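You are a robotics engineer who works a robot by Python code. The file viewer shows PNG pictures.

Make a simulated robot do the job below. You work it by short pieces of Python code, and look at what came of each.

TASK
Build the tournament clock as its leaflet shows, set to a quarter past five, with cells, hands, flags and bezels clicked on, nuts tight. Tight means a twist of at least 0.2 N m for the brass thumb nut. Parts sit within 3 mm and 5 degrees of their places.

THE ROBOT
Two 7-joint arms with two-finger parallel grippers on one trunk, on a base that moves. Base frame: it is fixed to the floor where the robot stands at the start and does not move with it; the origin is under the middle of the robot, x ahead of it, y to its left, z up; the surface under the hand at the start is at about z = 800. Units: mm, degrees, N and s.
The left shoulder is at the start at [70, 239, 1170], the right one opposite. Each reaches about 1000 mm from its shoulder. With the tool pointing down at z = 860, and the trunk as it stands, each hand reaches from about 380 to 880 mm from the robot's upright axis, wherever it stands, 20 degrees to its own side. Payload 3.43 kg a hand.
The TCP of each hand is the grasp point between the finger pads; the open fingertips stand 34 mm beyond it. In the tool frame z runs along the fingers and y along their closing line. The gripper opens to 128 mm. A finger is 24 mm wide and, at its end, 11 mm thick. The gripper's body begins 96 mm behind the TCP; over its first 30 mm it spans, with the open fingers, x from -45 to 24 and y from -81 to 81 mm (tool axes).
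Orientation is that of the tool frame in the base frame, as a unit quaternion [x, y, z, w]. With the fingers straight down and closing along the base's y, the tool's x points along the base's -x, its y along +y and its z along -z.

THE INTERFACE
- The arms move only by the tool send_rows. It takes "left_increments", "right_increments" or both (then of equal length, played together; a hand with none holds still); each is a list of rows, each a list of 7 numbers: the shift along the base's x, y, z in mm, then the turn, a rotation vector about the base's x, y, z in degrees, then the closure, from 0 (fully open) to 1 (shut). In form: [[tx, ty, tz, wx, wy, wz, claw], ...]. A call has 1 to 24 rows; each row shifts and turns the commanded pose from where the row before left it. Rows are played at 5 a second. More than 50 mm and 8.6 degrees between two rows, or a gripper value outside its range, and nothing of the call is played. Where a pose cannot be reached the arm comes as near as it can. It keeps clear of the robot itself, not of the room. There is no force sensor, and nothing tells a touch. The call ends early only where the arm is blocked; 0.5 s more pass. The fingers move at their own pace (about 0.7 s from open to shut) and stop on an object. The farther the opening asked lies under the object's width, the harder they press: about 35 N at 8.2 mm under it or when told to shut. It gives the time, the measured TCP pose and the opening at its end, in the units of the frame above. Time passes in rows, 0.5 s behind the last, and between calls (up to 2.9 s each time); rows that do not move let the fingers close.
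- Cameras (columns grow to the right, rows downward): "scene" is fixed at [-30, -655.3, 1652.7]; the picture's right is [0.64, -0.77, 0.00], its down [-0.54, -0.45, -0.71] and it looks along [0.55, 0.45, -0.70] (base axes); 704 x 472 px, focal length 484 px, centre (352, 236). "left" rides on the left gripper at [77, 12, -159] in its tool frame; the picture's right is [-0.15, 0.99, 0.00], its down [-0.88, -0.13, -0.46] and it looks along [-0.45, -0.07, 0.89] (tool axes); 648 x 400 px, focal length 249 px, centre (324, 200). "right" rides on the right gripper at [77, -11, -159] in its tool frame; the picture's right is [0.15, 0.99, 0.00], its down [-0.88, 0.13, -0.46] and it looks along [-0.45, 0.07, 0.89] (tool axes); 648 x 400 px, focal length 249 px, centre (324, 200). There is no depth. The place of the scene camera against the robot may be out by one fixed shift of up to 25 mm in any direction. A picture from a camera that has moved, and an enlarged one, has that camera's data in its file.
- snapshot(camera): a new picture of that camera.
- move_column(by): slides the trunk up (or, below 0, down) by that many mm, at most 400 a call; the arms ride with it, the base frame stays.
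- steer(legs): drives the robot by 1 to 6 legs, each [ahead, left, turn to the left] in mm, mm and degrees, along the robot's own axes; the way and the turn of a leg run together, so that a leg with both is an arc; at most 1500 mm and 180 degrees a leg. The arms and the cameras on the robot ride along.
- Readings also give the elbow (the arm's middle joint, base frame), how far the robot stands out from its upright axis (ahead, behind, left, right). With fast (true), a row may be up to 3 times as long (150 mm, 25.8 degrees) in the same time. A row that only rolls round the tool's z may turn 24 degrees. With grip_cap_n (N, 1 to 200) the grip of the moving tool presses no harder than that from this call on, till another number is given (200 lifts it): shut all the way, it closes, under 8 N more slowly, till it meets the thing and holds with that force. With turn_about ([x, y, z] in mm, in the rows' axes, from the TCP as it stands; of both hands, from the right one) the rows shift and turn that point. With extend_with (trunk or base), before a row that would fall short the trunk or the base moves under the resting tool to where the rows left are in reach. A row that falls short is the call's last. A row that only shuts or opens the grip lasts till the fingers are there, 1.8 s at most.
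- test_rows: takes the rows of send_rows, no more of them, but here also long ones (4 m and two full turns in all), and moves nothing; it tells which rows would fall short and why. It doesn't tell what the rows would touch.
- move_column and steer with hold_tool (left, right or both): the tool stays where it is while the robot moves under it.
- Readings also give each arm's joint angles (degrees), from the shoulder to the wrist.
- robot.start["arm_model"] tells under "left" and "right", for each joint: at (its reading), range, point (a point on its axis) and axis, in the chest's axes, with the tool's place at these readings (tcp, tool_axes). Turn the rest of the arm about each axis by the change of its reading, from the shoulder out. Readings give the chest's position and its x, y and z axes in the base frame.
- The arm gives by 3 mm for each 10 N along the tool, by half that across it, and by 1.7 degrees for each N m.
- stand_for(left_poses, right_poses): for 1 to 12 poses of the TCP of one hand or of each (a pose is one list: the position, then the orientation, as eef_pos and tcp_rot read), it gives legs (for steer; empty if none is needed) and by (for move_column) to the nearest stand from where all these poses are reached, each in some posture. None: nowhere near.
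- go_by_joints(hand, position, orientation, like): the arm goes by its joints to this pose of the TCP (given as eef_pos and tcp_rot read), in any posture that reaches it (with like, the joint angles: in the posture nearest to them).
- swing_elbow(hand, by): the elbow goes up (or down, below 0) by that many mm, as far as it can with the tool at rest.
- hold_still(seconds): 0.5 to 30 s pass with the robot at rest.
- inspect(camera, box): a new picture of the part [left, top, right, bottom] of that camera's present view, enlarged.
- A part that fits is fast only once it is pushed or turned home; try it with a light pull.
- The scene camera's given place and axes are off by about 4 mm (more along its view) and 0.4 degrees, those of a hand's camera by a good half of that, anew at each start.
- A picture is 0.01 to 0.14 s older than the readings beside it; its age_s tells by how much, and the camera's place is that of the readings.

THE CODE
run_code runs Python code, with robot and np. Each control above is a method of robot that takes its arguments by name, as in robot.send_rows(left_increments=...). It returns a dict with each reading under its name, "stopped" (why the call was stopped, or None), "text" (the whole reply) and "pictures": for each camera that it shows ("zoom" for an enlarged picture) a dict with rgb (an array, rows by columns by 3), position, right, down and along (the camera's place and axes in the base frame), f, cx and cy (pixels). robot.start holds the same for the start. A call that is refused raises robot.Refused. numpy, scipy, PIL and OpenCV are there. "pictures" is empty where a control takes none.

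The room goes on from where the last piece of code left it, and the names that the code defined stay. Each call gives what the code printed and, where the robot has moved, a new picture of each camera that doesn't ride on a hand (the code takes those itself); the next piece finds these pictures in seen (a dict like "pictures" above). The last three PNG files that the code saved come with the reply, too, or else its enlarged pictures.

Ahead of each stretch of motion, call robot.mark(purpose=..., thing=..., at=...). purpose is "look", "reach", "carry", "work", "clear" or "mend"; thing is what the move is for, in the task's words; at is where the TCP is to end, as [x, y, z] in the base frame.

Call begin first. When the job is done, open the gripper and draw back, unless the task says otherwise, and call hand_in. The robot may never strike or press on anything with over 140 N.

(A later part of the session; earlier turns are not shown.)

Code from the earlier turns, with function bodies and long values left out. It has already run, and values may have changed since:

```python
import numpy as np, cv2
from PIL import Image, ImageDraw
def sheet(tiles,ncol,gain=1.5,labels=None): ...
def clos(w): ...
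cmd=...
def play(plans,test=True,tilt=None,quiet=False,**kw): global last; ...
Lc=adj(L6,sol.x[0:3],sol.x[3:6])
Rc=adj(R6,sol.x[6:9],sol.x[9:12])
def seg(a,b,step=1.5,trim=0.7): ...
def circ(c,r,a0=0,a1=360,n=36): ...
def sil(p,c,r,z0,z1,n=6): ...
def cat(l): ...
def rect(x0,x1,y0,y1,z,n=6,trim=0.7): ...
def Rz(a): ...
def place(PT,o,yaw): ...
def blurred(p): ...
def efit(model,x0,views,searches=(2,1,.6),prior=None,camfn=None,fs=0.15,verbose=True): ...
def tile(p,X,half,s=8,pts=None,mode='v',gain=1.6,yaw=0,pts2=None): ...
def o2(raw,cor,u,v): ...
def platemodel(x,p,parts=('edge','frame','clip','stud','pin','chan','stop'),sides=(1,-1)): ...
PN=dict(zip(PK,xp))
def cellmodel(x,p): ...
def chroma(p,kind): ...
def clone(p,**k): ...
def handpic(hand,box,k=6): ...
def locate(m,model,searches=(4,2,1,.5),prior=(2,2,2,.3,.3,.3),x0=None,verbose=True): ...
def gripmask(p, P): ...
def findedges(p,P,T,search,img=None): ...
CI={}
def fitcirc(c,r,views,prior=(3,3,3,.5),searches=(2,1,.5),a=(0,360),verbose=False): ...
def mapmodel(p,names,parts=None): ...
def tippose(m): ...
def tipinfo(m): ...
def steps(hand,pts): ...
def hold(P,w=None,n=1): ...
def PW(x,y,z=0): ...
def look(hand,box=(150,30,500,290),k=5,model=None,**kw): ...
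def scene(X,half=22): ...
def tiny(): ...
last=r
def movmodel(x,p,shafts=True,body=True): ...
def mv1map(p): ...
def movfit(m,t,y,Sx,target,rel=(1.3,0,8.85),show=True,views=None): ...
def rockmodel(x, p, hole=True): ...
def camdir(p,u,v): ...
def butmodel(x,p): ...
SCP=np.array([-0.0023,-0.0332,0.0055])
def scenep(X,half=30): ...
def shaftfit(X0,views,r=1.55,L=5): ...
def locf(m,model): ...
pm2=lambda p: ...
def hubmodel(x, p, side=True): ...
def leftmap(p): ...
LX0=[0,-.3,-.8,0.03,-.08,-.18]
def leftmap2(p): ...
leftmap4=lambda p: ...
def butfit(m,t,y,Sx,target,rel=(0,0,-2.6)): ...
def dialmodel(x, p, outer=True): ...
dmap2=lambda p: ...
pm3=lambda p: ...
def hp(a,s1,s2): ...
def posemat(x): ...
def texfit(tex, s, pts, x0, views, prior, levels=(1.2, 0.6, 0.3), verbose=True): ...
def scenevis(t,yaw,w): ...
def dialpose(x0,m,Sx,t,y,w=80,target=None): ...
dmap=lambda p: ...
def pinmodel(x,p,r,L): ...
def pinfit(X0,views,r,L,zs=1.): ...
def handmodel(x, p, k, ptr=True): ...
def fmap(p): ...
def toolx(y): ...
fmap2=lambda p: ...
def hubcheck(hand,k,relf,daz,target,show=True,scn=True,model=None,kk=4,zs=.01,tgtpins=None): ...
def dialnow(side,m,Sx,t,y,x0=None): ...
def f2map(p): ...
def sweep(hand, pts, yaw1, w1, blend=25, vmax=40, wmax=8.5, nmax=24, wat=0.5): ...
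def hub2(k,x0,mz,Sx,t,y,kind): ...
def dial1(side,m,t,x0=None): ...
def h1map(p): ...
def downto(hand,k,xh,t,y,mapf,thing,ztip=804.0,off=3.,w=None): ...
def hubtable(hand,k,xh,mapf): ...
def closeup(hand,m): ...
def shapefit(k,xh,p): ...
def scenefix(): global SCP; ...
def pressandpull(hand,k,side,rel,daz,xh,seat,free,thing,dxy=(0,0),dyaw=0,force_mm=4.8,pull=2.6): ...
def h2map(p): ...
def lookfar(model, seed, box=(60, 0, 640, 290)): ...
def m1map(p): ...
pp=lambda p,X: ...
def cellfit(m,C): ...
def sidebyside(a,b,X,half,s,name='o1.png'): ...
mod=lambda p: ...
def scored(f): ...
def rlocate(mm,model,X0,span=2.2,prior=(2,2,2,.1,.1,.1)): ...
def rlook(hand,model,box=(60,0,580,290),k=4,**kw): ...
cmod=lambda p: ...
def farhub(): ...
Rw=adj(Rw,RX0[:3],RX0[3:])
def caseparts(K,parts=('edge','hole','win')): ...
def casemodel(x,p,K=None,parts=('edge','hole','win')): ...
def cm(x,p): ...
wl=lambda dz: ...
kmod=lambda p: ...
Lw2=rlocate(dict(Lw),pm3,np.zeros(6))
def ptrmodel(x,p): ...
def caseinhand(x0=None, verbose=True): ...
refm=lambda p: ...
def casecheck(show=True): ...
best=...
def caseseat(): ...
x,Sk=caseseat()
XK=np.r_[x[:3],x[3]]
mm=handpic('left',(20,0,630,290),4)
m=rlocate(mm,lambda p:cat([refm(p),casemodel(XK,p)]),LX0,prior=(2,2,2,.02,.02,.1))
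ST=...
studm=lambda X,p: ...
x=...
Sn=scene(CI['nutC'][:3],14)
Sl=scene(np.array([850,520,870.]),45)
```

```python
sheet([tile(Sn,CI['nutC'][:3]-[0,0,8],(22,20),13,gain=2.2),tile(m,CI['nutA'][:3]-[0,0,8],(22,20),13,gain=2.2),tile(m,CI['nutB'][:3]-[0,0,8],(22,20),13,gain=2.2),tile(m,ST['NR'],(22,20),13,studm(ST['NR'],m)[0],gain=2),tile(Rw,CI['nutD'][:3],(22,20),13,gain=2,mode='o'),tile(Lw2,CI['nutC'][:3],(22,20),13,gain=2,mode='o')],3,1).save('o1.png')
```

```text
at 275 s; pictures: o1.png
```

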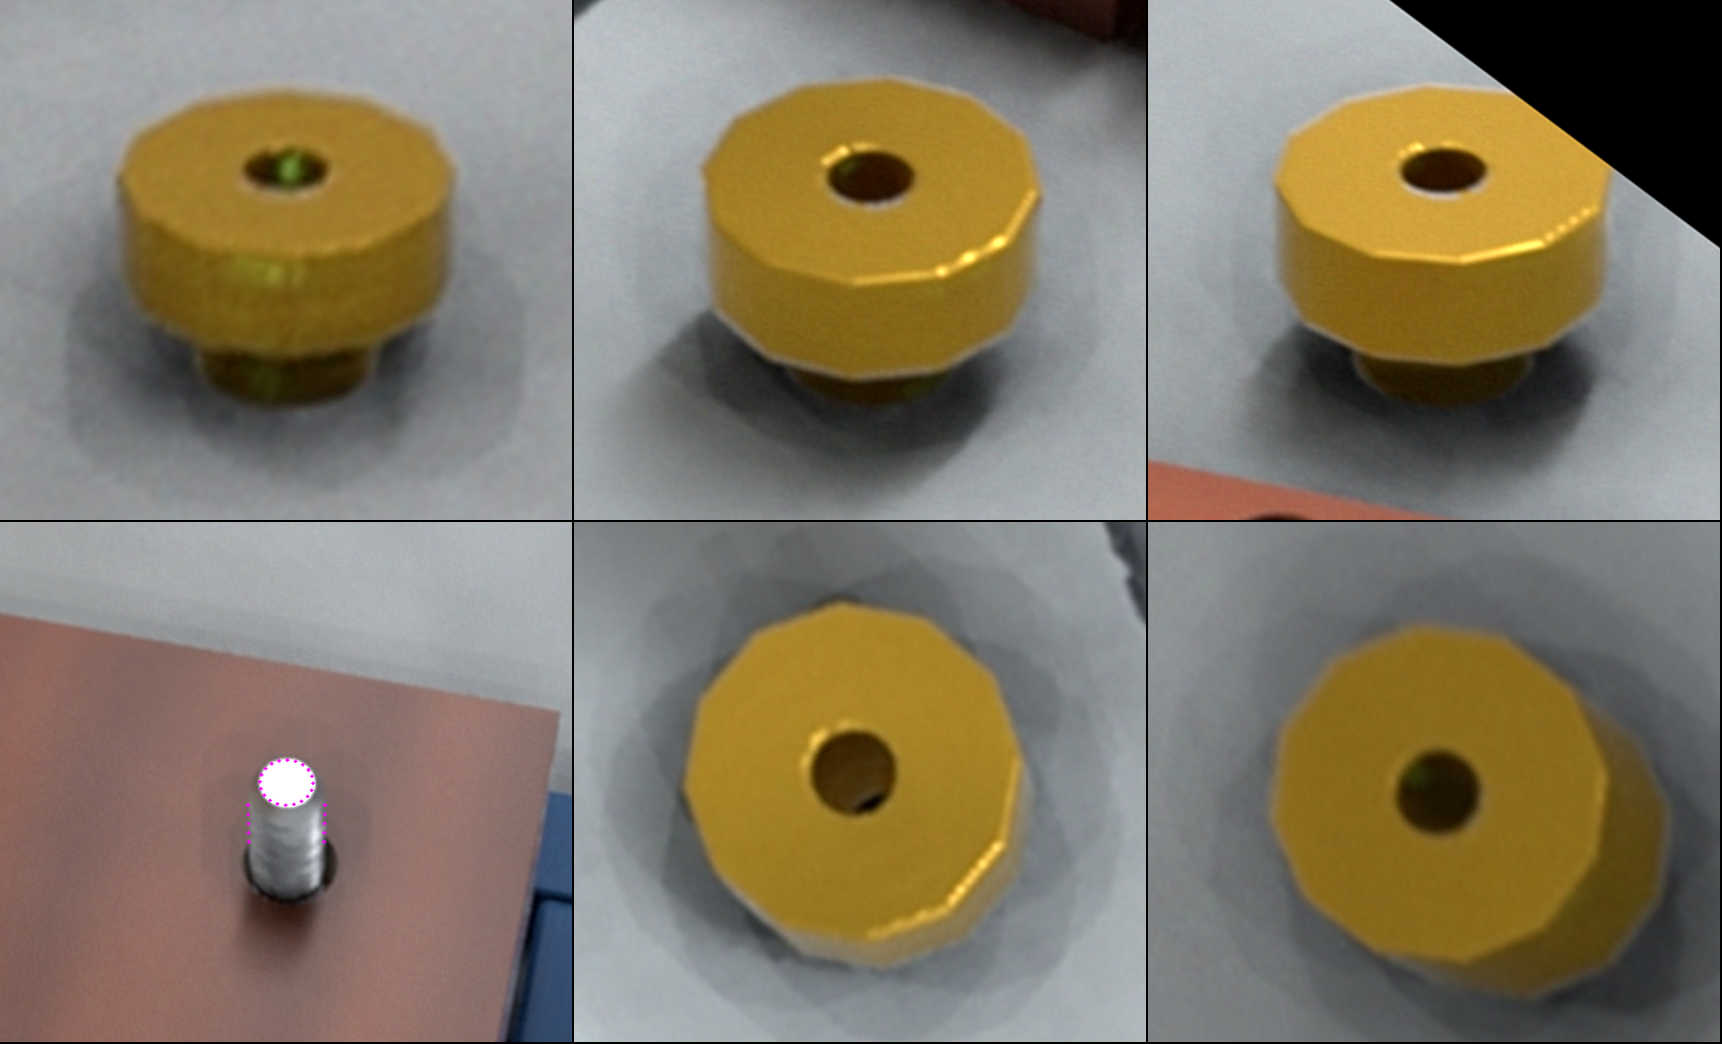

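```python
NR_=13.0
def nutmodel(x,p,R_=None):
    R_=R_ or NR_; a=np.radians(np.arange(13)*30.); V=np.c_[R_*np.cos(a),R_*np.sin(a),0*a]
    return place(cat([seg(V[i],V[i+1],5,.6) for i in range(12)]+[circ([0,0,0],3.25,n=20)]),x[:3],x[3])
def nutfit(views,c,th=None,zs=.01,searches=(2,1,.5)):
    c0=efit(lambda x,p:cat([circ(x,12.75,n=36),circ(x,3.25,n=20)]),c[:3],views,searches=searches,prior=[3,3,zs],verbose=False); best=None
    for a in ([0,7.5,15,22.5] if th is None else [th]):
        x,sc=scored(lambda:efit(nutmodel,[*c0,a],views,searches=(.8,.5,.4),prior=[3,3,zs,8]))
        if best is None or sc>best[1]: best=(x,sc)
    return best[0]
NU={}
NU['A']=nutfit([m,Lc],CI['nutA']); NU['C']=nutfit([Lw2],CI['nutC']); NU['D']=nutfit([Rw],CI['nutD'],searches=(4,2,1,.5)); NU['B']=nutfit([Rc],CI['nutB'])
for k in NU: print(k,np.round(NU[k],2))
xR=efit(lambda x,p:nutmodel(x[:4],p,x[4]),[*NU['D'],13],[Rw],searches=(.8,.5),prior=[3,3,.01,5,1]); print(xR)
sheet([tile(v,NU[k][:3],(18,18),12,nutmodel(NU[k],v)[0],gain=2,mode='o') for k,v in (('A',m),('B',Rc),('C',Lw2),('D',Rw))],4,1).save('o1.png')
for n in ST: ST[n][2]=PN['oz']+42.3
def flatyaw(th,near): return near+((th+15-near+15)%30-15)
ya=flatyaw(NU['A'][3],85)
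c=np.r_[NU['A'][:2],830]-[-2,3,-31.5]
p0=cmd['left']['p']
P=sweep('left',[[p0[0],p0[1],908],[c[0]-8,c[1]+25,908],[c[0],c[1],895],c],ya,38,blend=12,vmax=30); print(np.round(P,1))
```

```text
A [628.19  52.57 818.39  -1.82]
C [578.12 677.19 818.14   7.83]
D [ 881.9  -179.79  818.62    5.1 ]
B [573.81 -48.83 818.49  -6.27]
fit: n=80 used=80 inl(<.2)=76 med=0.05
[ 881.88806467 -179.7891024   818.61782001    4.69972466   13.08241026]
[[550.2 264.2 887.4   2.5  33. ]
 [553.9 254.4 907.9   9.6  33.3]
 [564.  227.9 908.   16.8  34. ]
 [574.1 201.4 908.   23.9  34.7]
 [584.1 174.8 908.   31.1  35.4]
 [594.2 148.3 908.   38.2  36.1]
 [604.3 121.8 908.   45.3  36.8]
 [614.3  95.3 908.   52.5  37.5]
 [623.9  69.  904.8  59.6  38. ]
 [630.1  49.9 887.   66.8  38. ]
 [630.2  49.6 868.6  71.4  38. ]
 [630.2  49.6 861.5  73.2  38. ]
 [630.2  49.6 861.5  73.2  38. ]]
at 275 s; pictures: o1.png
```

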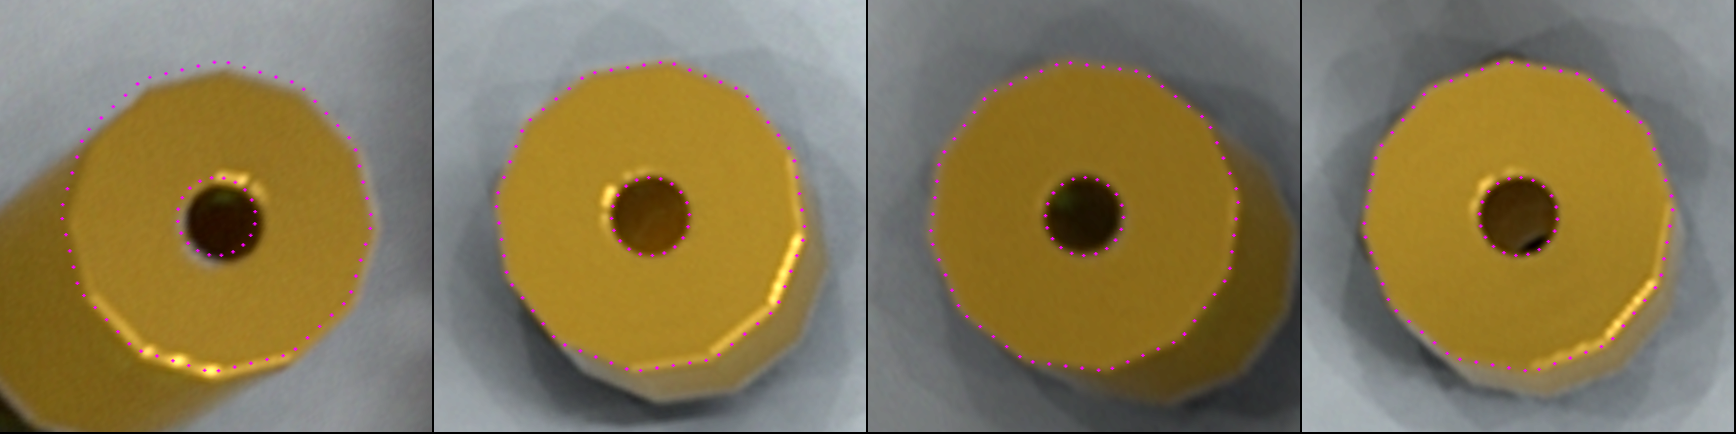

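```python
robot.mark(purpose='reach',thing='thumb nut',at=(c-[0,0,22]).tolist())
play({'left':P},grip_cap_n=25)
def nutlook(hand,key,model,zs=.01):
    m,t,y=rlook(hand,model,box=(60,0,600,290),prior=(2,2,2,.02,.02,.05)); mz=closeup(hand,m)
    x=nutfit([mz],NU[key],NU[key][3],zs=zs); rel=(x[:3]-t)@tippose(m)[1]
    print('nut',np.round(x,2),'in tool',np.round(rel,2),'flats off %.1f'%((x[3]+15-y+15)%30-15))
    sheet([tile(mz,x[:3],(26,26),12,nutmodel(x,mz)[0],mode='o',gain=1.8)],1,1).save('o1.png')
    return m,t,y,x,rel
modA=lambda p:cat([nutmodel(NU['A'],p),nutmodel(NU['B'],p),mapmodel(p,['h2','scrFR'])])
m,t,y,xn,rel=nutlook('left','A',modA)
```

```text
t=278.9 left tcp [630.3, 51.5, 861.3] err [ 0.1  1.9 -0.2] yaw 72.85 tilt [-0.04  0.25] w 37.8 j [88.4, 23.9, -98.0, 110.6, -94.5, 82.4, -20.1]
fit: n=208 used=160 inl(<.2)=135 med=0.08
camera correction [ 0.14 -1.23 -2.5   0.03 -0.08 -0.26]
tip [629.52  51.91 830.93] tip-cmd [ -0.68   2.34 -30.57] yaw 72.93 (-0.25) tilt [-0.04  0.25]
nut [628.19  52.61 818.39  -1.84] in tool [-0.3   1.42 12.55] flats off 0.2
at 279 s; pictures: scene, o1.png
```

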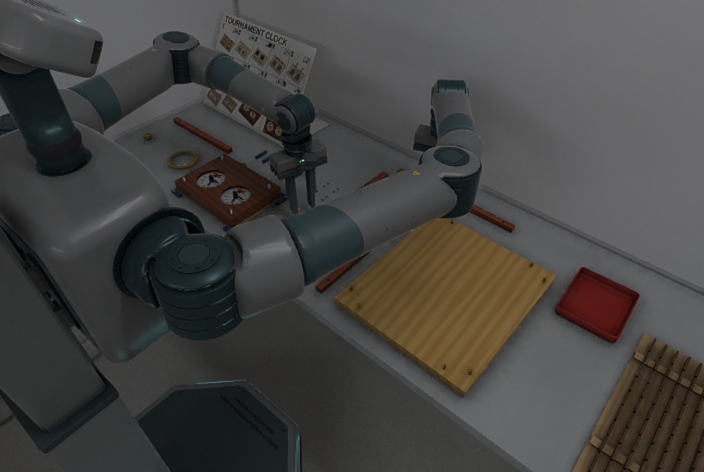

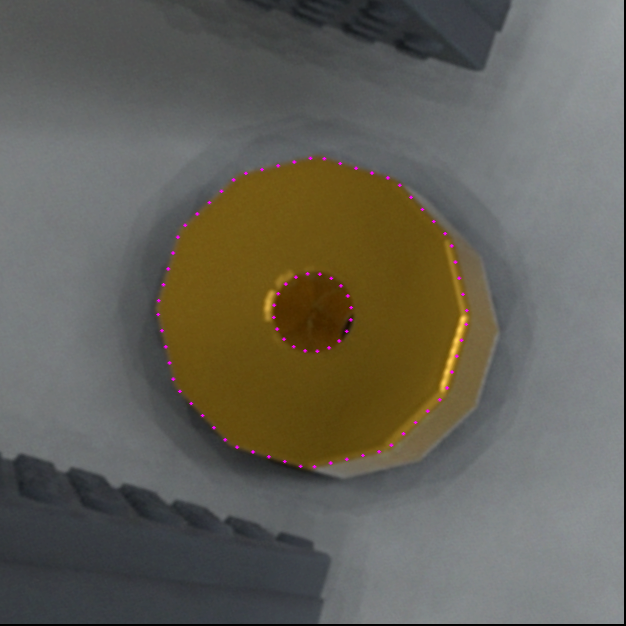

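```python
def nutdown(hand,key,model,t,xn,ztip=807.2):
    d=np.r_[xn[:2],ztip]-t
    robot.mark(purpose='reach',thing='thumb nut',at=(cmd[hand]['p']+d).tolist())
    play({hand:steps(hand,[dict(dx=d[0],dy=d[1],dz=d[2]*.45,w=34),dict(dz=d[2]*.4),dict(dz=d[2]*.15)])})
    return nutlook(hand,key,model)
m,t,y,xn,rel=nutdown('left','A',modA,t,xn)
```

```text
t=280.0 left tcp [628.1, 52.5, 838.5] err [-0.8  2.2  0.7] yaw 72.85 tilt [0.05 0.32] w 33.7 j [86.4, 23.8, -99.1, 110.3, -96.8, 81.3, -19.9]
fit: n=208 used=139 inl(<.2)=113 med=0.09
camera correction [-0.26 -1.14  1.22  0.03 -0.08 -0.05]
tip [627.15  52.7  806.86] tip-cmd [ -1.72   2.44 -30.91] yaw 73.15 (-0.03) tilt [-0.02  0.25]
nut [628.19  52.59 818.39  -1.85] in tool [ -0.18  -0.99 -11.53] flats off 0.0
at 280 s; pictures: scene, o1.png
```

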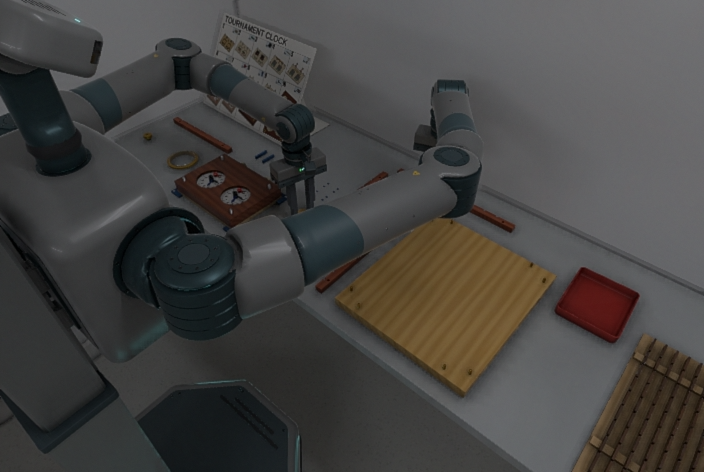

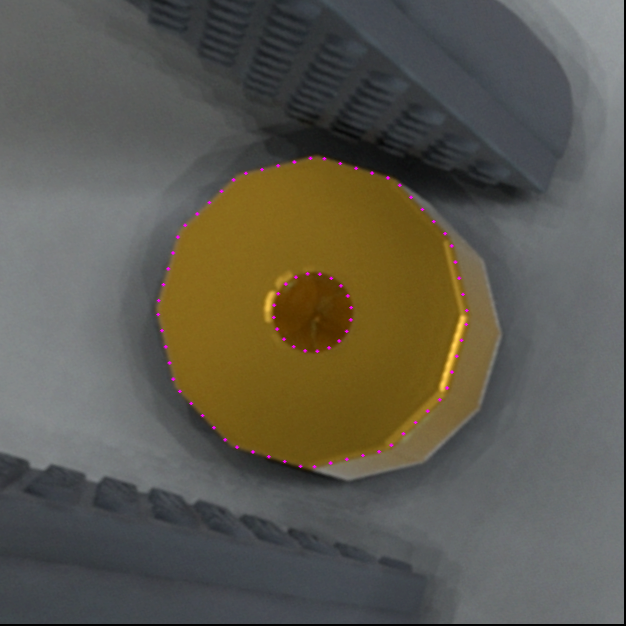

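```python
d=xn[:2]-t[:2]
play({'left':steps('left',[dict(dx=d[0],dy=d[1]),dict(w=0),dict()])},grip_cap_n=25)
m,t,y,xn,relN=nutlook('left','A',lambda p:cat([nutmodel(NU['B'],p),mapmodel(p,['h2','scrFR'])]))
```

```text
t=281.3 left tcp [629.5, 52.1, 839.0] err [-0.4  1.9  1.2] yaw 72.91 tilt [-0.12 -0.23] w 23.3 j [86.4, 23.9, -99.2, 110.6, -97.4, 81.1, -19.5]
fit: n=128 used=55 inl(<.2)=42 med=0.10
camera correction [ 0.7  -0.4   0.39  0.03 -0.08  0.34]
tip [627.73  53.14 807.05] tip-cmd [ -2.19   2.98 -30.72] yaw 73.51 (+0.33) tilt [-0.28 -0.49]
nut [627.6   52.81 818.39   2.01] in tool [  0.38  -0.08 -11.33] flats off 3.5
at 281 s; pictures: scene, o1.png
```

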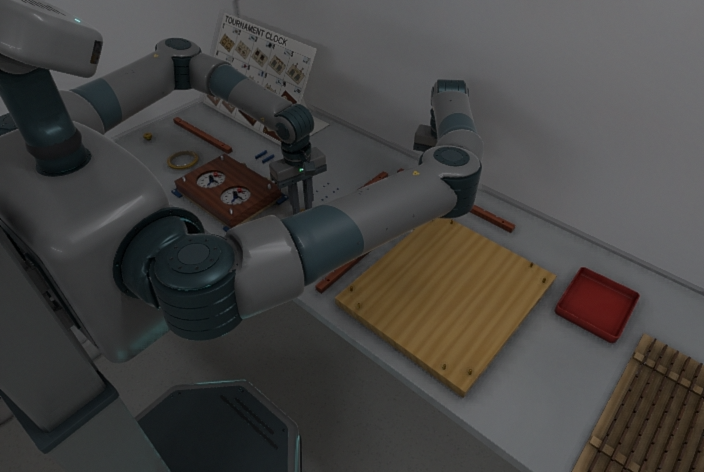

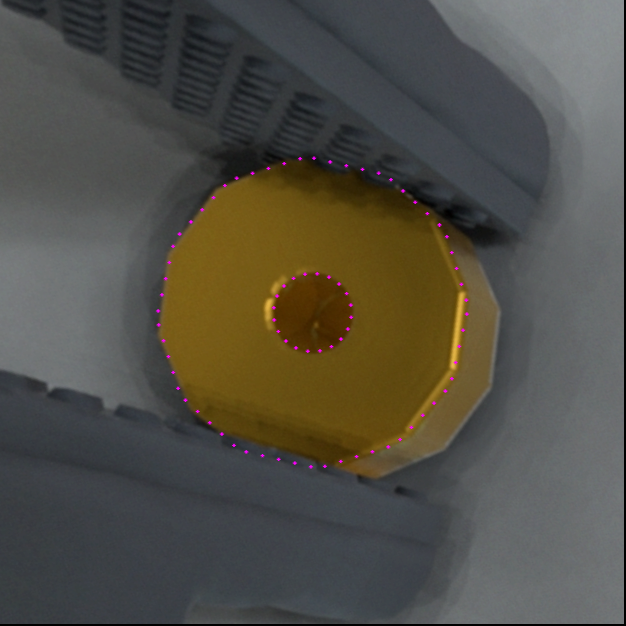

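```python
kmod=lambda p:cat([refm(p),casemodel(XK,p)])
def nutcheck(hand,st,rel,dth,scn=True,zs=.01,show=True):
    m,t,y=rlook(hand,kmod,box=(20,0,630,290),prior=(2,2,2,.03,.03,.1)); R=tippose(m)[1]; mz=closeup(hand,m)
    x=np.r_[t+R@rel,y+dth]; vs=[mz]; Sx=None
    if scn:
        Sx=locate(scene(PW(10,0,30),52),lambda p:casemodel(XK,p),x0=np.r_[0,0,0,SCP],searches=(1,.5),prior=(.001,.001,.001,.1,.1,.1),verbose=False)
        Sx=clone(Sx,vis=scenevis(t,y,last[hand+'_gripper_width']))
        if zs>.1: vs.append(Sx)
    x=efit(nutmodel,x,vs,searches=(1.2,.6,.4),prior=[3,3,zs,8],verbose=False)
    print('nut',np.round(x,2),'in tool',np.round((x[:3]-t)@R,2),'th-yaw %.1f'%((x[3]-y+15)%30-15),'vs stud',np.round(x[:2]-ST[st][:2],2),'bottom over case %.2f'%(x[2]-17.05-XK[2]))
    if show:
        body=lambda p:cat([nutmodel(x,p),circ(x[:3]-[0,0,17.05],7,n=24)])[0]
        T_=[tile(mz,x[:3]-[0,0,8],(26,26),11,nutmodel(x,mz)[0],mode='o',gain=1.6,pts2=studm(ST[st],mz)[0])]
        if scn: T_.append(tile(Sx,x[:3]-[0,0,14],(30,26),11,body(Sx),gain=1.8,pts2=studm(ST[st],Sx)[0]))
        sheet(T_,len(T_),1).save('o1.png')
    else: tiny()
    return m,t,y,x
dth=xn[3]-y; relN=np.array([.2,-.05,-11.4])
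c=np.r_[ST['FL'][:2],867]-[-2,3,-31]
robot.mark(purpose='carry',thing='thumb nut',at=c.tolist())
p0=cmd['left']['p']
P=sweep('left',[[p0[0],p0[1],905],[p0[0],p0[1]+50,915],[c[0],c[1]-25,915],c],200,0,blend=14,vmax=34); print(len(P))
play({'left':P})
m,t,y,xn=nutcheck('left','FL',relN,dth,zs=1)
```

```text
18
t=286.0 left tcp [624.9, 362.8, 898.4] err [-2.8  1.   0.4] yaw -160.30 tilt [0.09 0.13] w 23.3 j [90.7, 63.6, -96.0, 116.2, -92.3, 85.0, 72.4]
fit: n=424 used=75 inl(<.2)=61 med=0.06
camera correction [ 0.06  0.24 -0.12  0.03 -0.09 -0.25]
tip [624.71 363.88 865.95] tip-cmd [ -3.01   2.06 -32.05] yaw -160.17 (-0.17) tilt [ 0. -0.]
nut [ 625.1   364.05  877.09 -226.27] in tool [  0.43  -0.03 -11.13] th-yaw -6.1 vs stud [-0.62 -0.77] bottom over case 18.94
at 286 s; pictures: scene, o1.png
```

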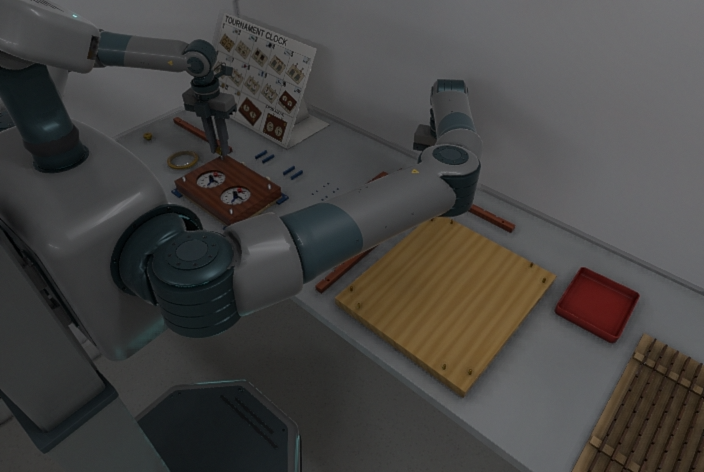

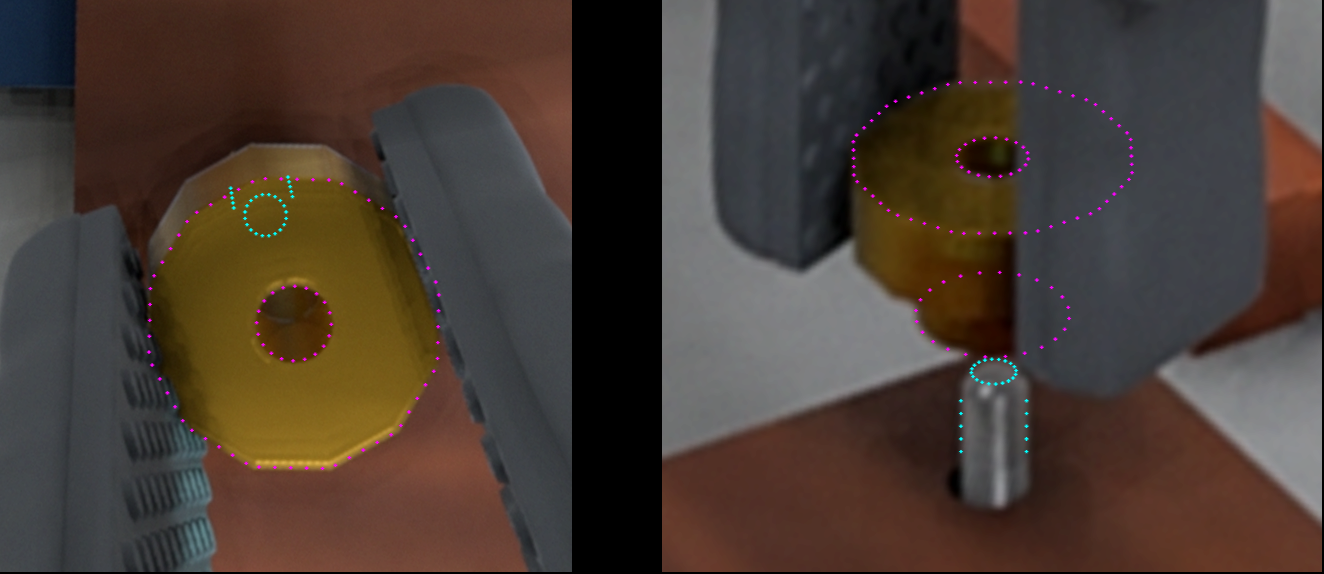

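```python
ST['FL'][:2]+=[.15,-.1]
relN=np.array([.43,-.03,-11.15]); dth=xn[3]-y
d=ST['FL'][:2]-xn[:2]
play({'left':steps('left',[dict(dx=d[0],dy=d[1],dz=-3),dict(dz=-2)])})
m,t,y,xn=nutcheck('left','FL',relN,dth,zs=1)
```

```text
t=286.6 left tcp [627.2, 364.6, 893.2] err [-1.3  2.1  0.2] yaw -160.30 tilt [-0.02  0.11] w 23.3 j [90.2, 63.5, -96.1, 115.6, -92.7, 84.5, 71.9]
fit: n=424 used=53 inl(<.2)=47 med=0.04
camera correction [-1.07  0.81 -0.55  0.03 -0.08 -0.22]
tip [627.09 365.51 861.12] tip-cmd [ -1.39   3.03 -31.88] yaw -160.21 (-0.21) tilt [-0.02  0.08]
nut [ 627.41  365.69  872.14 -224.87] in tool [  0.35  -0.06 -11.02] th-yaw -4.7 vs stud [1.55 0.97] bottom over case 14.00
at 287 s; pictures: scene, o1.png
```

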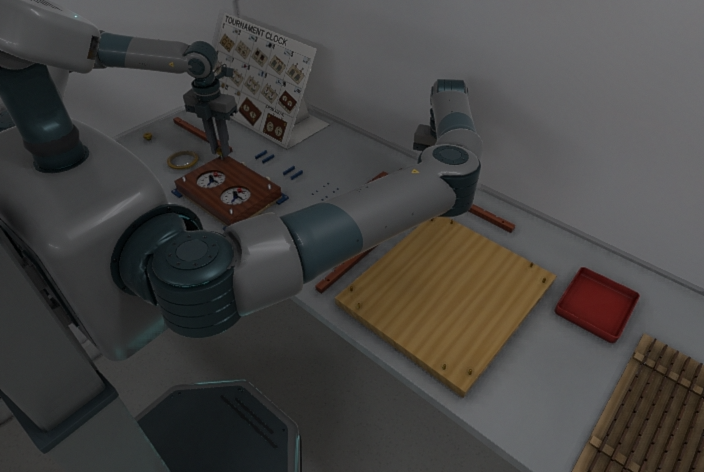

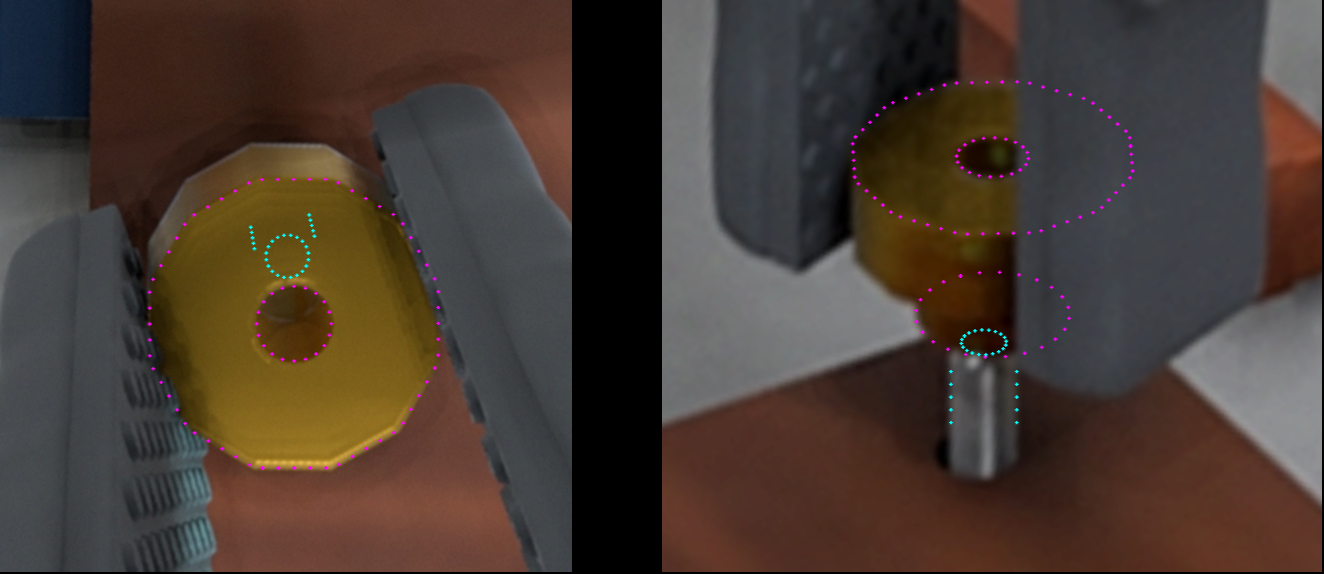

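```python
d=ST['FL'][:2]-xn[:2]; dth=xn[3]-y
play({'left':steps('left',[dict(dx=d[0],dy=d[1],dz=-1.0),dict()])})
m,t,y,xn=nutcheck('left','FL',relN,dth,zs=1)
```

```text
t=287.2 left tcp [623.9, 364.4, 891.0] err [-3.   2.9 -1. ] yaw -160.30 tilt [0.11 0.02] w 23.3 j [90.0, 63.7, -96.2, 116.0, -92.9, 84.4, 72.2]
fit: n=424 used=60 inl(<.2)=53 med=0.07
camera correction [ 0.26  0.71  1.09  0.03 -0.09 -0.21]
tip [625.07 365.29 859.77] tip-cmd [ -1.86   3.78 -32.23] yaw -160.20 (-0.20) tilt [0.01 0.06]
nut [ 625.41  365.45  870.8  -225.2 ] in tool [  0.36  -0.05 -11.03] th-yaw -5.0 vs stud [-0.46  0.73] bottom over case 12.66
at 287 s; pictures: scene, o1.png
```

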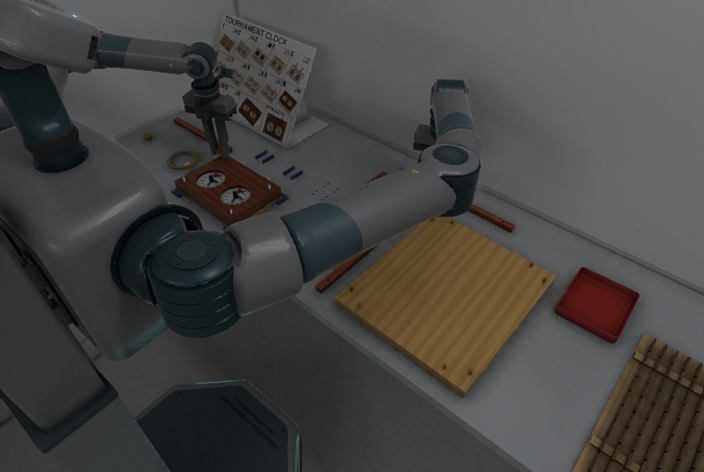

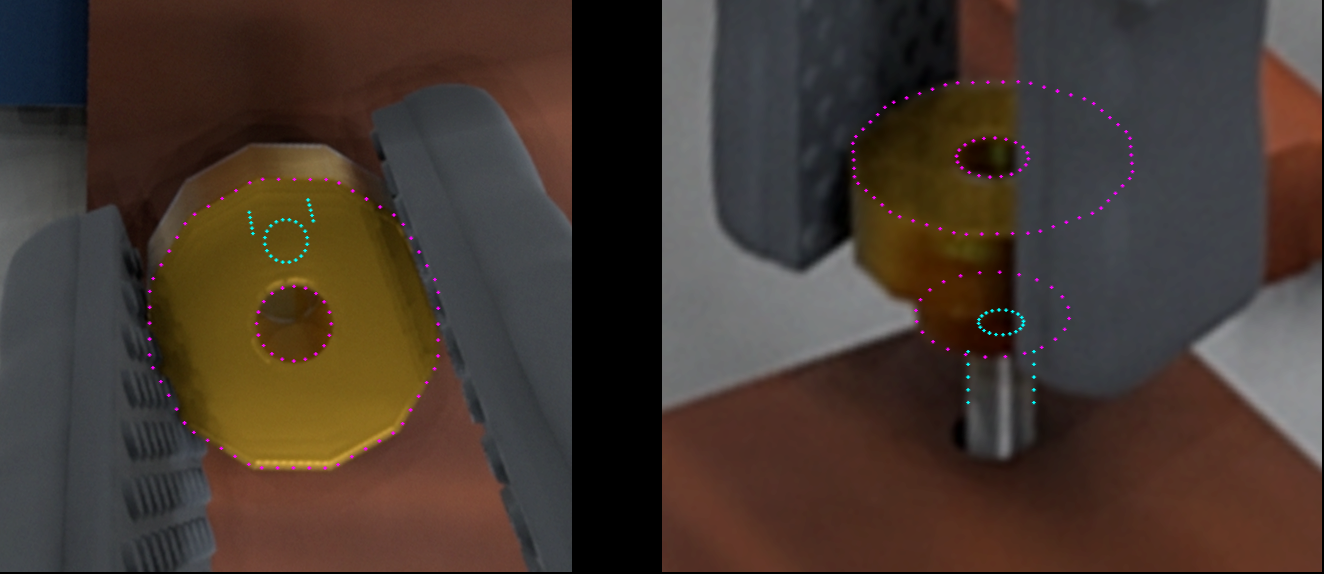

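```python
d=ST['FL'][:2]-xn[:2]
robot.mark(purpose='work',thing='thumb nut',at=(cmd['left']['p']+[d[0],d[1],-12.6]).tolist())
play({'left':steps('left',[dict(dx=d[0],dy=d[1],dz=-.6),dict(dz=-2.2),dict(dz=-2.2)])})
m,t,y,xn=nutcheck('left','FL',relN,dth,zs=1)
```

```text
t=288.1 left tcp [626.3, 365.2, 886.8] err [-1.1  4.4 -0.2] yaw -160.30 tilt [0.09 0.13] w 23.3 j [89.4, 63.5, -96.3, 115.9, -93.4, 84.0, 72.3]
fit: n=424 used=56 inl(<.2)=50 med=0.05
camera correction [ 0.09  0.1  -1.01  0.03 -0.08 -0.24]
tip [625.32 364.45 854.4 ] tip-cmd [ -2.07   3.68 -32.6 ] yaw -160.20 (-0.20) tilt [0.01 0.09]
nut [ 625.64  364.6   865.46 -224.64] in tool [  0.33  -0.04 -11.06] th-yaw -4.4 vs stud [-0.22 -0.12] bottom over case 7.32
at 288 s; pictures: scene, o1.png
```

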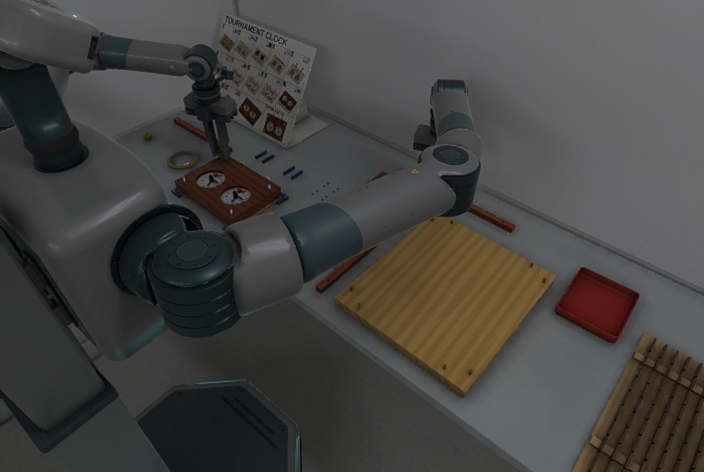

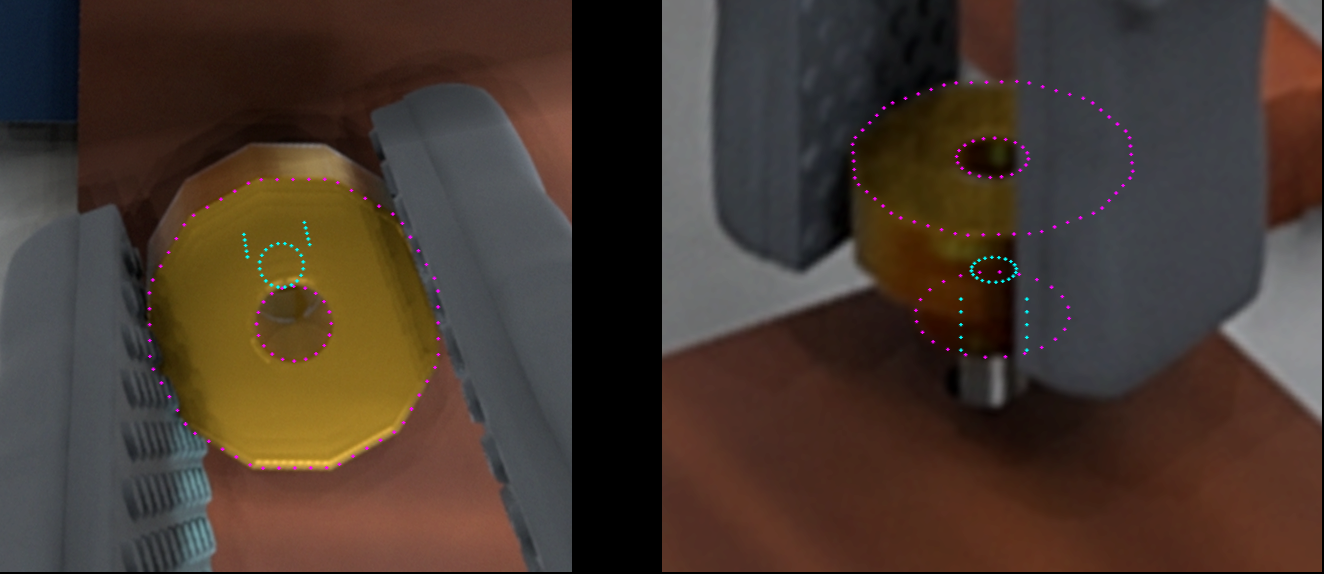

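```python
play({'left':steps('left',[dict(dz=-2.),dict(dz=-2.)])})
m,t,y,xn=nutcheck('left','FL',relN,dth,zs=1)
```

```text
t=288.8 left tcp [625.8, 362.5, 882.3] err [-1.6  1.7 -0.7] yaw -160.30 tilt [-0.15  0.21] w 23.3 j [89.1, 63.4, -96.4, 115.7, -93.6, 83.6, 72.2]
fit: n=424 used=59 inl(<.2)=50 med=0.07
camera correction [-0.06  0.68  0.43  0.03 -0.09 -0.15]
tip [625.4  364.32 851.09] tip-cmd [ -2.     3.55 -31.91] yaw -160.13 (-0.13) tilt [-0.12  0.14]
nut [ 625.74  364.44  862.07 -224.92] in tool [  0.34   0.02 -10.98] th-yaw -4.8 vs stud [-0.12 -0.27] bottom over case 3.93
at 289 s; pictures: scene, o1.png
```

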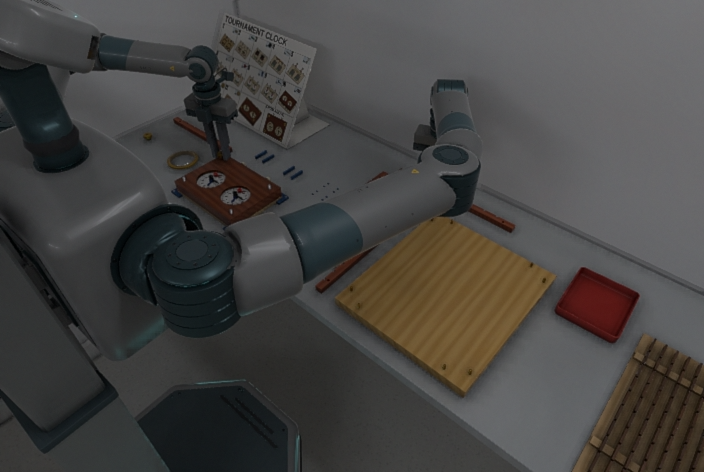

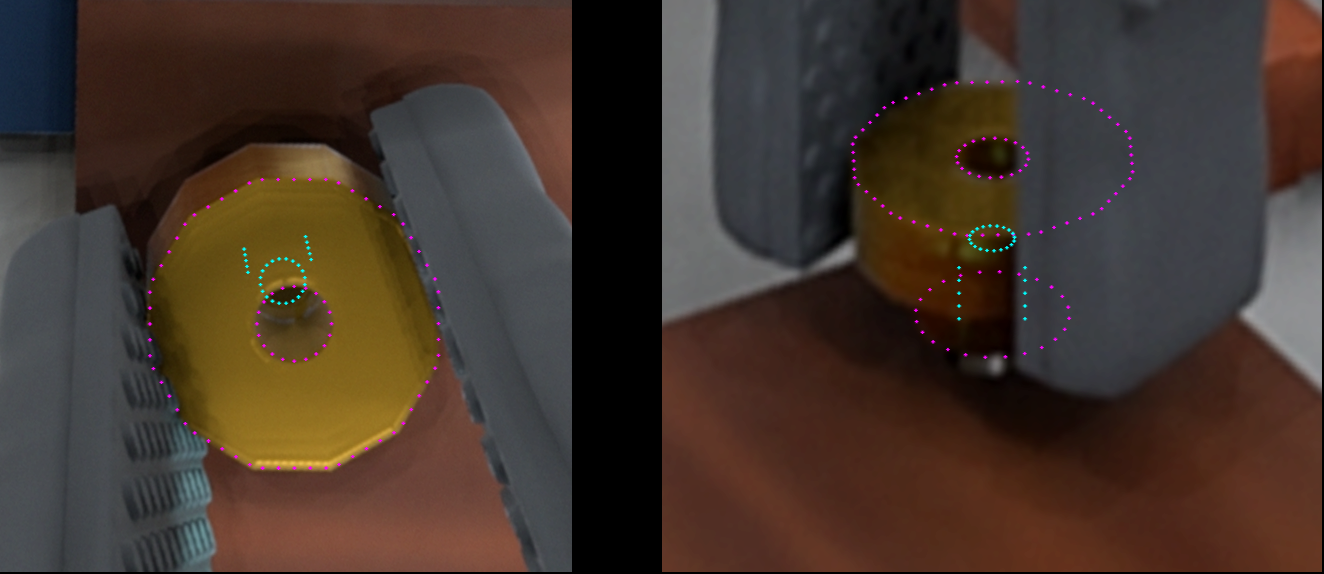

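```python
play({'left':steps('left',[dict(dz=-2.),dict()])})
m,t,y,xn=nutcheck('left','FL',relN,dth,zs=1,show=False); h0=xn[2]
def roll(hand,deg,w=None,**kw):
    n=int(np.ceil((abs(deg))/23.5+1.0)); sp=np.ones(n)
    if n>=3: sp[0]=.55; sp[-1]=.45
    while abs(deg)/sp.sum()>23.9: n+=1; sp=np.ones(n); sp[0]=.55; sp[-1]=.45
    return [dict(dyaw=deg*s/sp.sum()) for s in sp]
if xn[2]-17.05-XK[2]>3:
    play({'left':steps('left',roll('left',-235))})
    m,t,y,xn=nutcheck('left','FL',relN,dth,zs=1); print('sank',h0-xn[2])
```

```text
t=289.3 left tcp [625.7, 362.5, 882.3] err [-1.7  1.7  1.3] yaw -160.30 tilt [-0.02  0.11] w 23.3 j [89.0, 63.4, -96.4, 115.7, -93.6, 83.6, 72.2]
fit: n=424 used=57 inl(<.2)=50 med=0.07
camera correction [-0.03  0.76  0.38  0.03 -0.09 -0.15]
tip [625.4  364.32 851.1 ] tip-cmd [ -1.99   3.54 -29.9 ] yaw -160.13 (-0.13) tilt [-0.08  0.09]
nut [ 625.7   364.47  862.05 -225.43] in tool [  0.31  -0.04 -10.95] th-yaw -5.3 vs stud [-0.17 -0.25] bottom over case 3.91
t=292.0 left tcp [627.5, 363.3, 882.3] err [0.1 2.5 1.3] yaw -35.38 tilt [-0.29 -0.15] w 23.3 j [91.0, 63.5, -99.3, 115.8, -93.5, 81.8, -162.9]
fit: n=424 used=335 inl(<.2)=251 med=0.09
camera correction [-1.49 -1.49 -0.88 -0.01  0.02 -0.06]
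tip [626.02 364.38 850.05] tip-cmd [ -1.37   3.6  -30.95] yaw -35.21 (-0.21) tilt [-0.23 -0.11]
nut [ 625.4   364.81  862.03 -100.83] in tool [  0.71  -0.03 -11.98] th-yaw -5.6 vs stud [-0.46  0.09] bottom over case 3.89
sank 0.020419737391989656
at 292 s; pictures: scene, o0.png, o1.png
```

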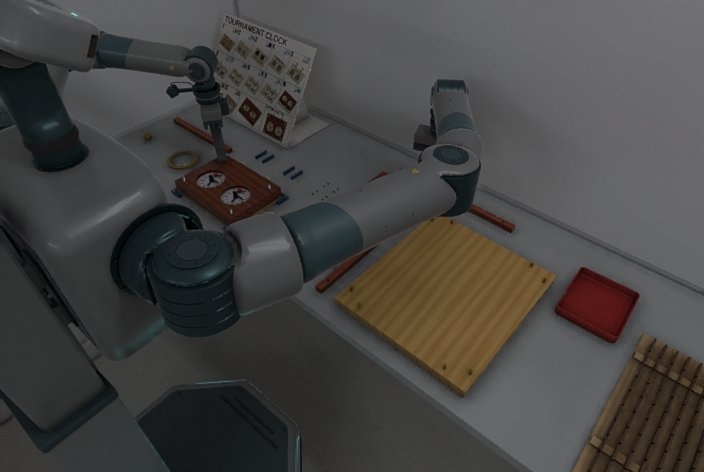

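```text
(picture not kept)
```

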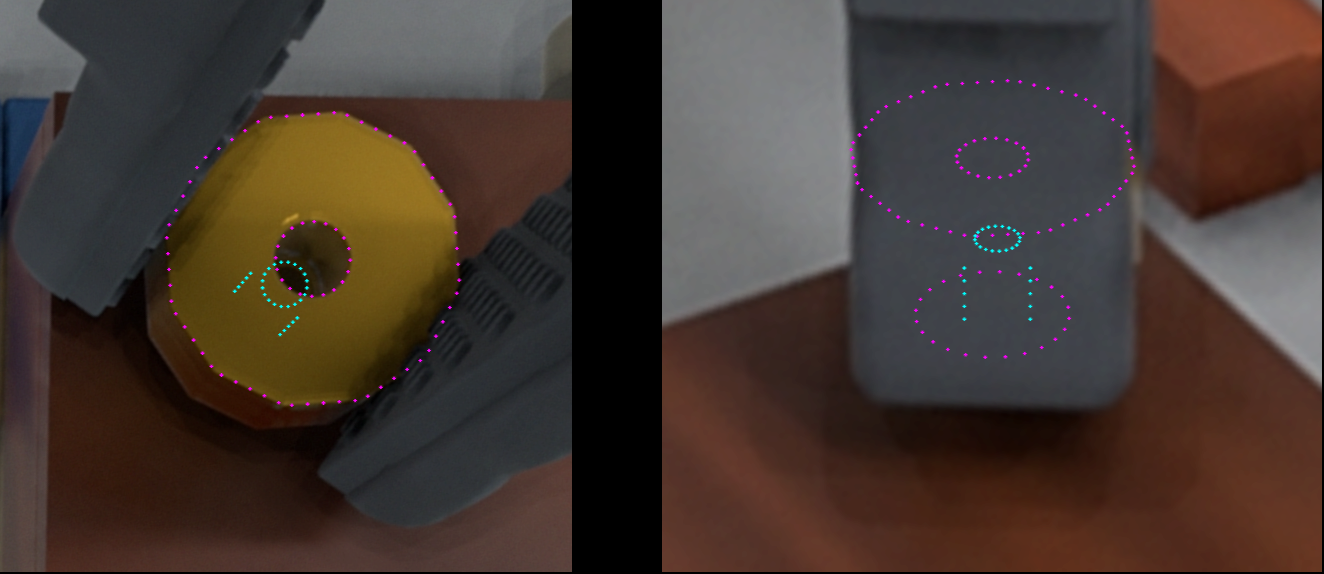

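```python
def nutz(hand,st,th=None,scn=True):
    # the nut sits on the stud's axis: its height from the hand camera and, where seen, the scene
    m,t,y=rlook(hand,kmod,box=(20,0,630,290),prior=(2,2,2,.03,.03,.1)); R=tippose(m)[1]; mz=closeup(hand,m)
    best=None
    for a in (0,7.5,15,22.5):
      for dz in (-1,1):
        x,sc=scored(lambda:efit(nutmodel,[*ST[st][:2],nutz.z+dz,a],[mz],searches=(1.2,.6,.4),prior=[.002,.002,3,10] if 0 else [3,3,.01,10]))
        if best is None or sc>best[1]: best=(x,sc)
    x=best[0]; x=efit(nutmodel,x,[mz],searches=(.6,.4,.4),prior=[3,3,.01,20],verbose=False)
    C=np.array(mz['position']); d=x[:3]-C; s=((ST[st][:2]-C[:2])@d[:2])/(d[:2]@d[:2]); Q=C+s*d
    print('nut by ray',np.round(Q,2),'gap %.2f'%(Q[2]-17.05-XK[2]),'angle %.1f'%(x[3]%30),'th-yaw %.1f'%((x[3]-y+15)%30-15),'in tool',np.round((Q-t)@R,2),'tip over case %.2f'%(t[2]-XK[2]))
    T_=[tile(mz,x[:3],(22,22),12,nutmodel(x,mz)[0],mode='o',gain=1.6)]
    if scn:
        Sx=locate(scene(PW(10,0,30),52),lambda p:casemodel(XK,p),x0=np.r_[0,0,0,SCP],searches=(1,.5),prior=(.001,.001,.001,.1,.1,.1),verbose=False)
        Sx=clone(Sx,vis=scenevis(t,y,last[hand+'_gripper_width']))
        xs,sc=scored(lambda:efit(nutmodel,[*ST[st][:2],Q[2],x[3]],[Sx],searches=(1.5,.8,.4),prior=[.002,.002,3,.01]))
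        print('scene gap %.2f (%d)'%(xs[2]-17.05-XK[2],sc))
        T_.append(tile(Sx,xs[:3]-[0,0,8],(26,22),12,cat([nutmodel(xs,Sx),circ(xs[:3]-[0,0,17.05],7,n=24)])[0],gain=1.9))
    sheet(T_,2,1).save('o1.png'); nutz.z=Q[2]
    return m,t,y,np.r_[Q,x[3]]
nutz.z=861
robot.mark(purpose='work',thing='thumb nut',at=(cmd['left']['p']+[0,0,-1.4]).tolist())
play({'left':steps('left',[dict(w=34)]+roll('left',330))})
m,t,y,xn=nutz('left','FL')
```

```text
t=296.2 left tcp [627.8, 362.7, 882.1] err [0.4 1.9 1.1] yaw -65.09 tilt [-0.1   0.06] w 34.6 j [88.0, 63.5, -95.4, 115.8, -94.1, 83.7, 167.4]
fit: n=424 used=205 inl(<.2)=153 med=0.10
camera correction [-1.46 -0.81 -0.77  0.02 -0.04 -0.12]
tip [625.28 364.9  849.54] tip-cmd [ -2.11   4.12 -31.46] yaw -64.96 (+0.04) tilt [-0.08  0.06]
nut by ray [625.69 364.67 861.43] gap 3.29 angle 18.9 th-yaw -6.2 in tool [ -0.4    0.25 -11.89] tip over case 8.45
scene gap 2.72 (28)
at 296 s; pictures: scene, o1.png
```

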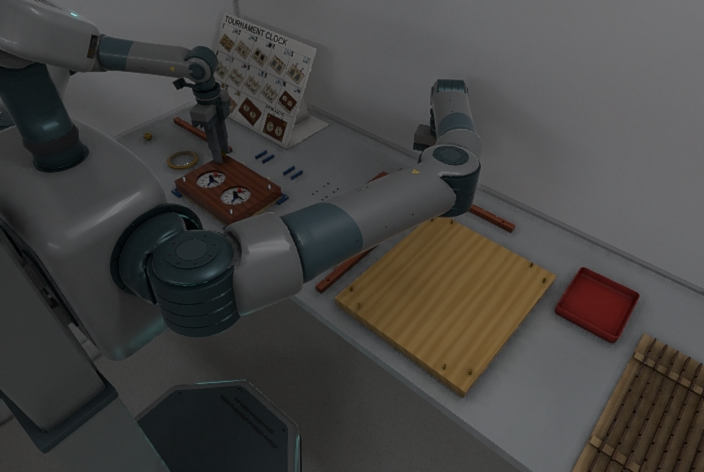

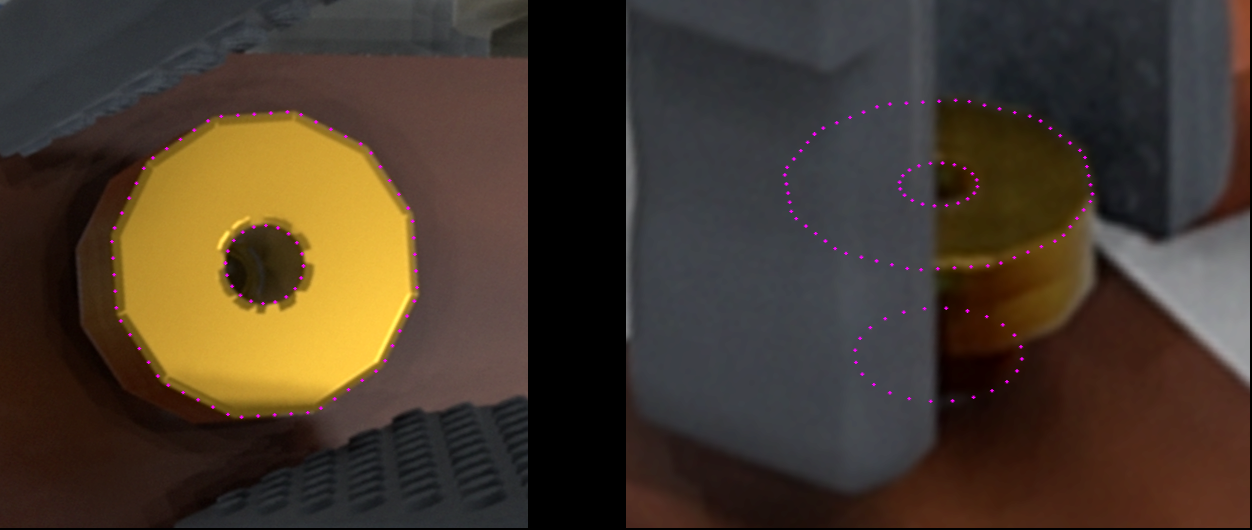

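```python
play({'left':steps('left',[dict(w=0),dict(dz=-1.2)]+roll('left',-330))})
nutz.z-=1.6; m,t,y,xn=nutz('left','FL',scn=False)
play({'left':steps('left',[dict(w=34)]+roll('left',330))})
m,t,y,xn=nutz('left','FL')
```

```text
t=300.8 left tcp [626.1, 363.2, 880.2] err [-1.3  2.4  0.4] yaw -35.38 tilt [ 0.11 -0.03] w 23.5 j [91.6, 63.1, -100.4, 115.9, -93.7, 81.5, -162.3]
fit: n=424 used=332 inl(<.2)=255 med=0.09
camera correction [-0.87 -2.29 -0.89 -0.01 -0.03 -0.13]
tip [625.47 364.78 847.66] tip-cmd [ -1.92   4.   -32.14] yaw -35.07 (-0.07) tilt [0.11 0.03]
nut by ray [625.73 364.58 860.4 ] gap 2.25 angle 2.7 th-yaw 7.8 in tool [ -0.31   0.   -12.74] tip over case 6.56
t=304.9 left tcp [625.9, 363.5, 880.3] err [-1.5  2.7  0.5] yaw -65.25 tilt [-0.23  0.28] w 34.3 j [88.0, 63.5, -95.6, 115.6, -93.9, 83.6, 167.1]
fit: n=424 used=206 inl(<.2)=157 med=0.10
camera correction [-0.79 -1.05 -0.06  0.02  0.01 -0.19]
tip [625.23 364.99 847.86] tip-cmd [ -2.17   4.21 -31.94] yaw -65.03 (-0.03) tilt [-0.19  0.28]
nut by ray [625.76 364.69 860.66] gap 2.52 angle 3.0 th-yaw 8.1 in tool [ -0.51   0.28 -12.8 ] tip over case 6.77
scene gap 2.12 (33)
at 305 s; pictures: scene, o1.png
```

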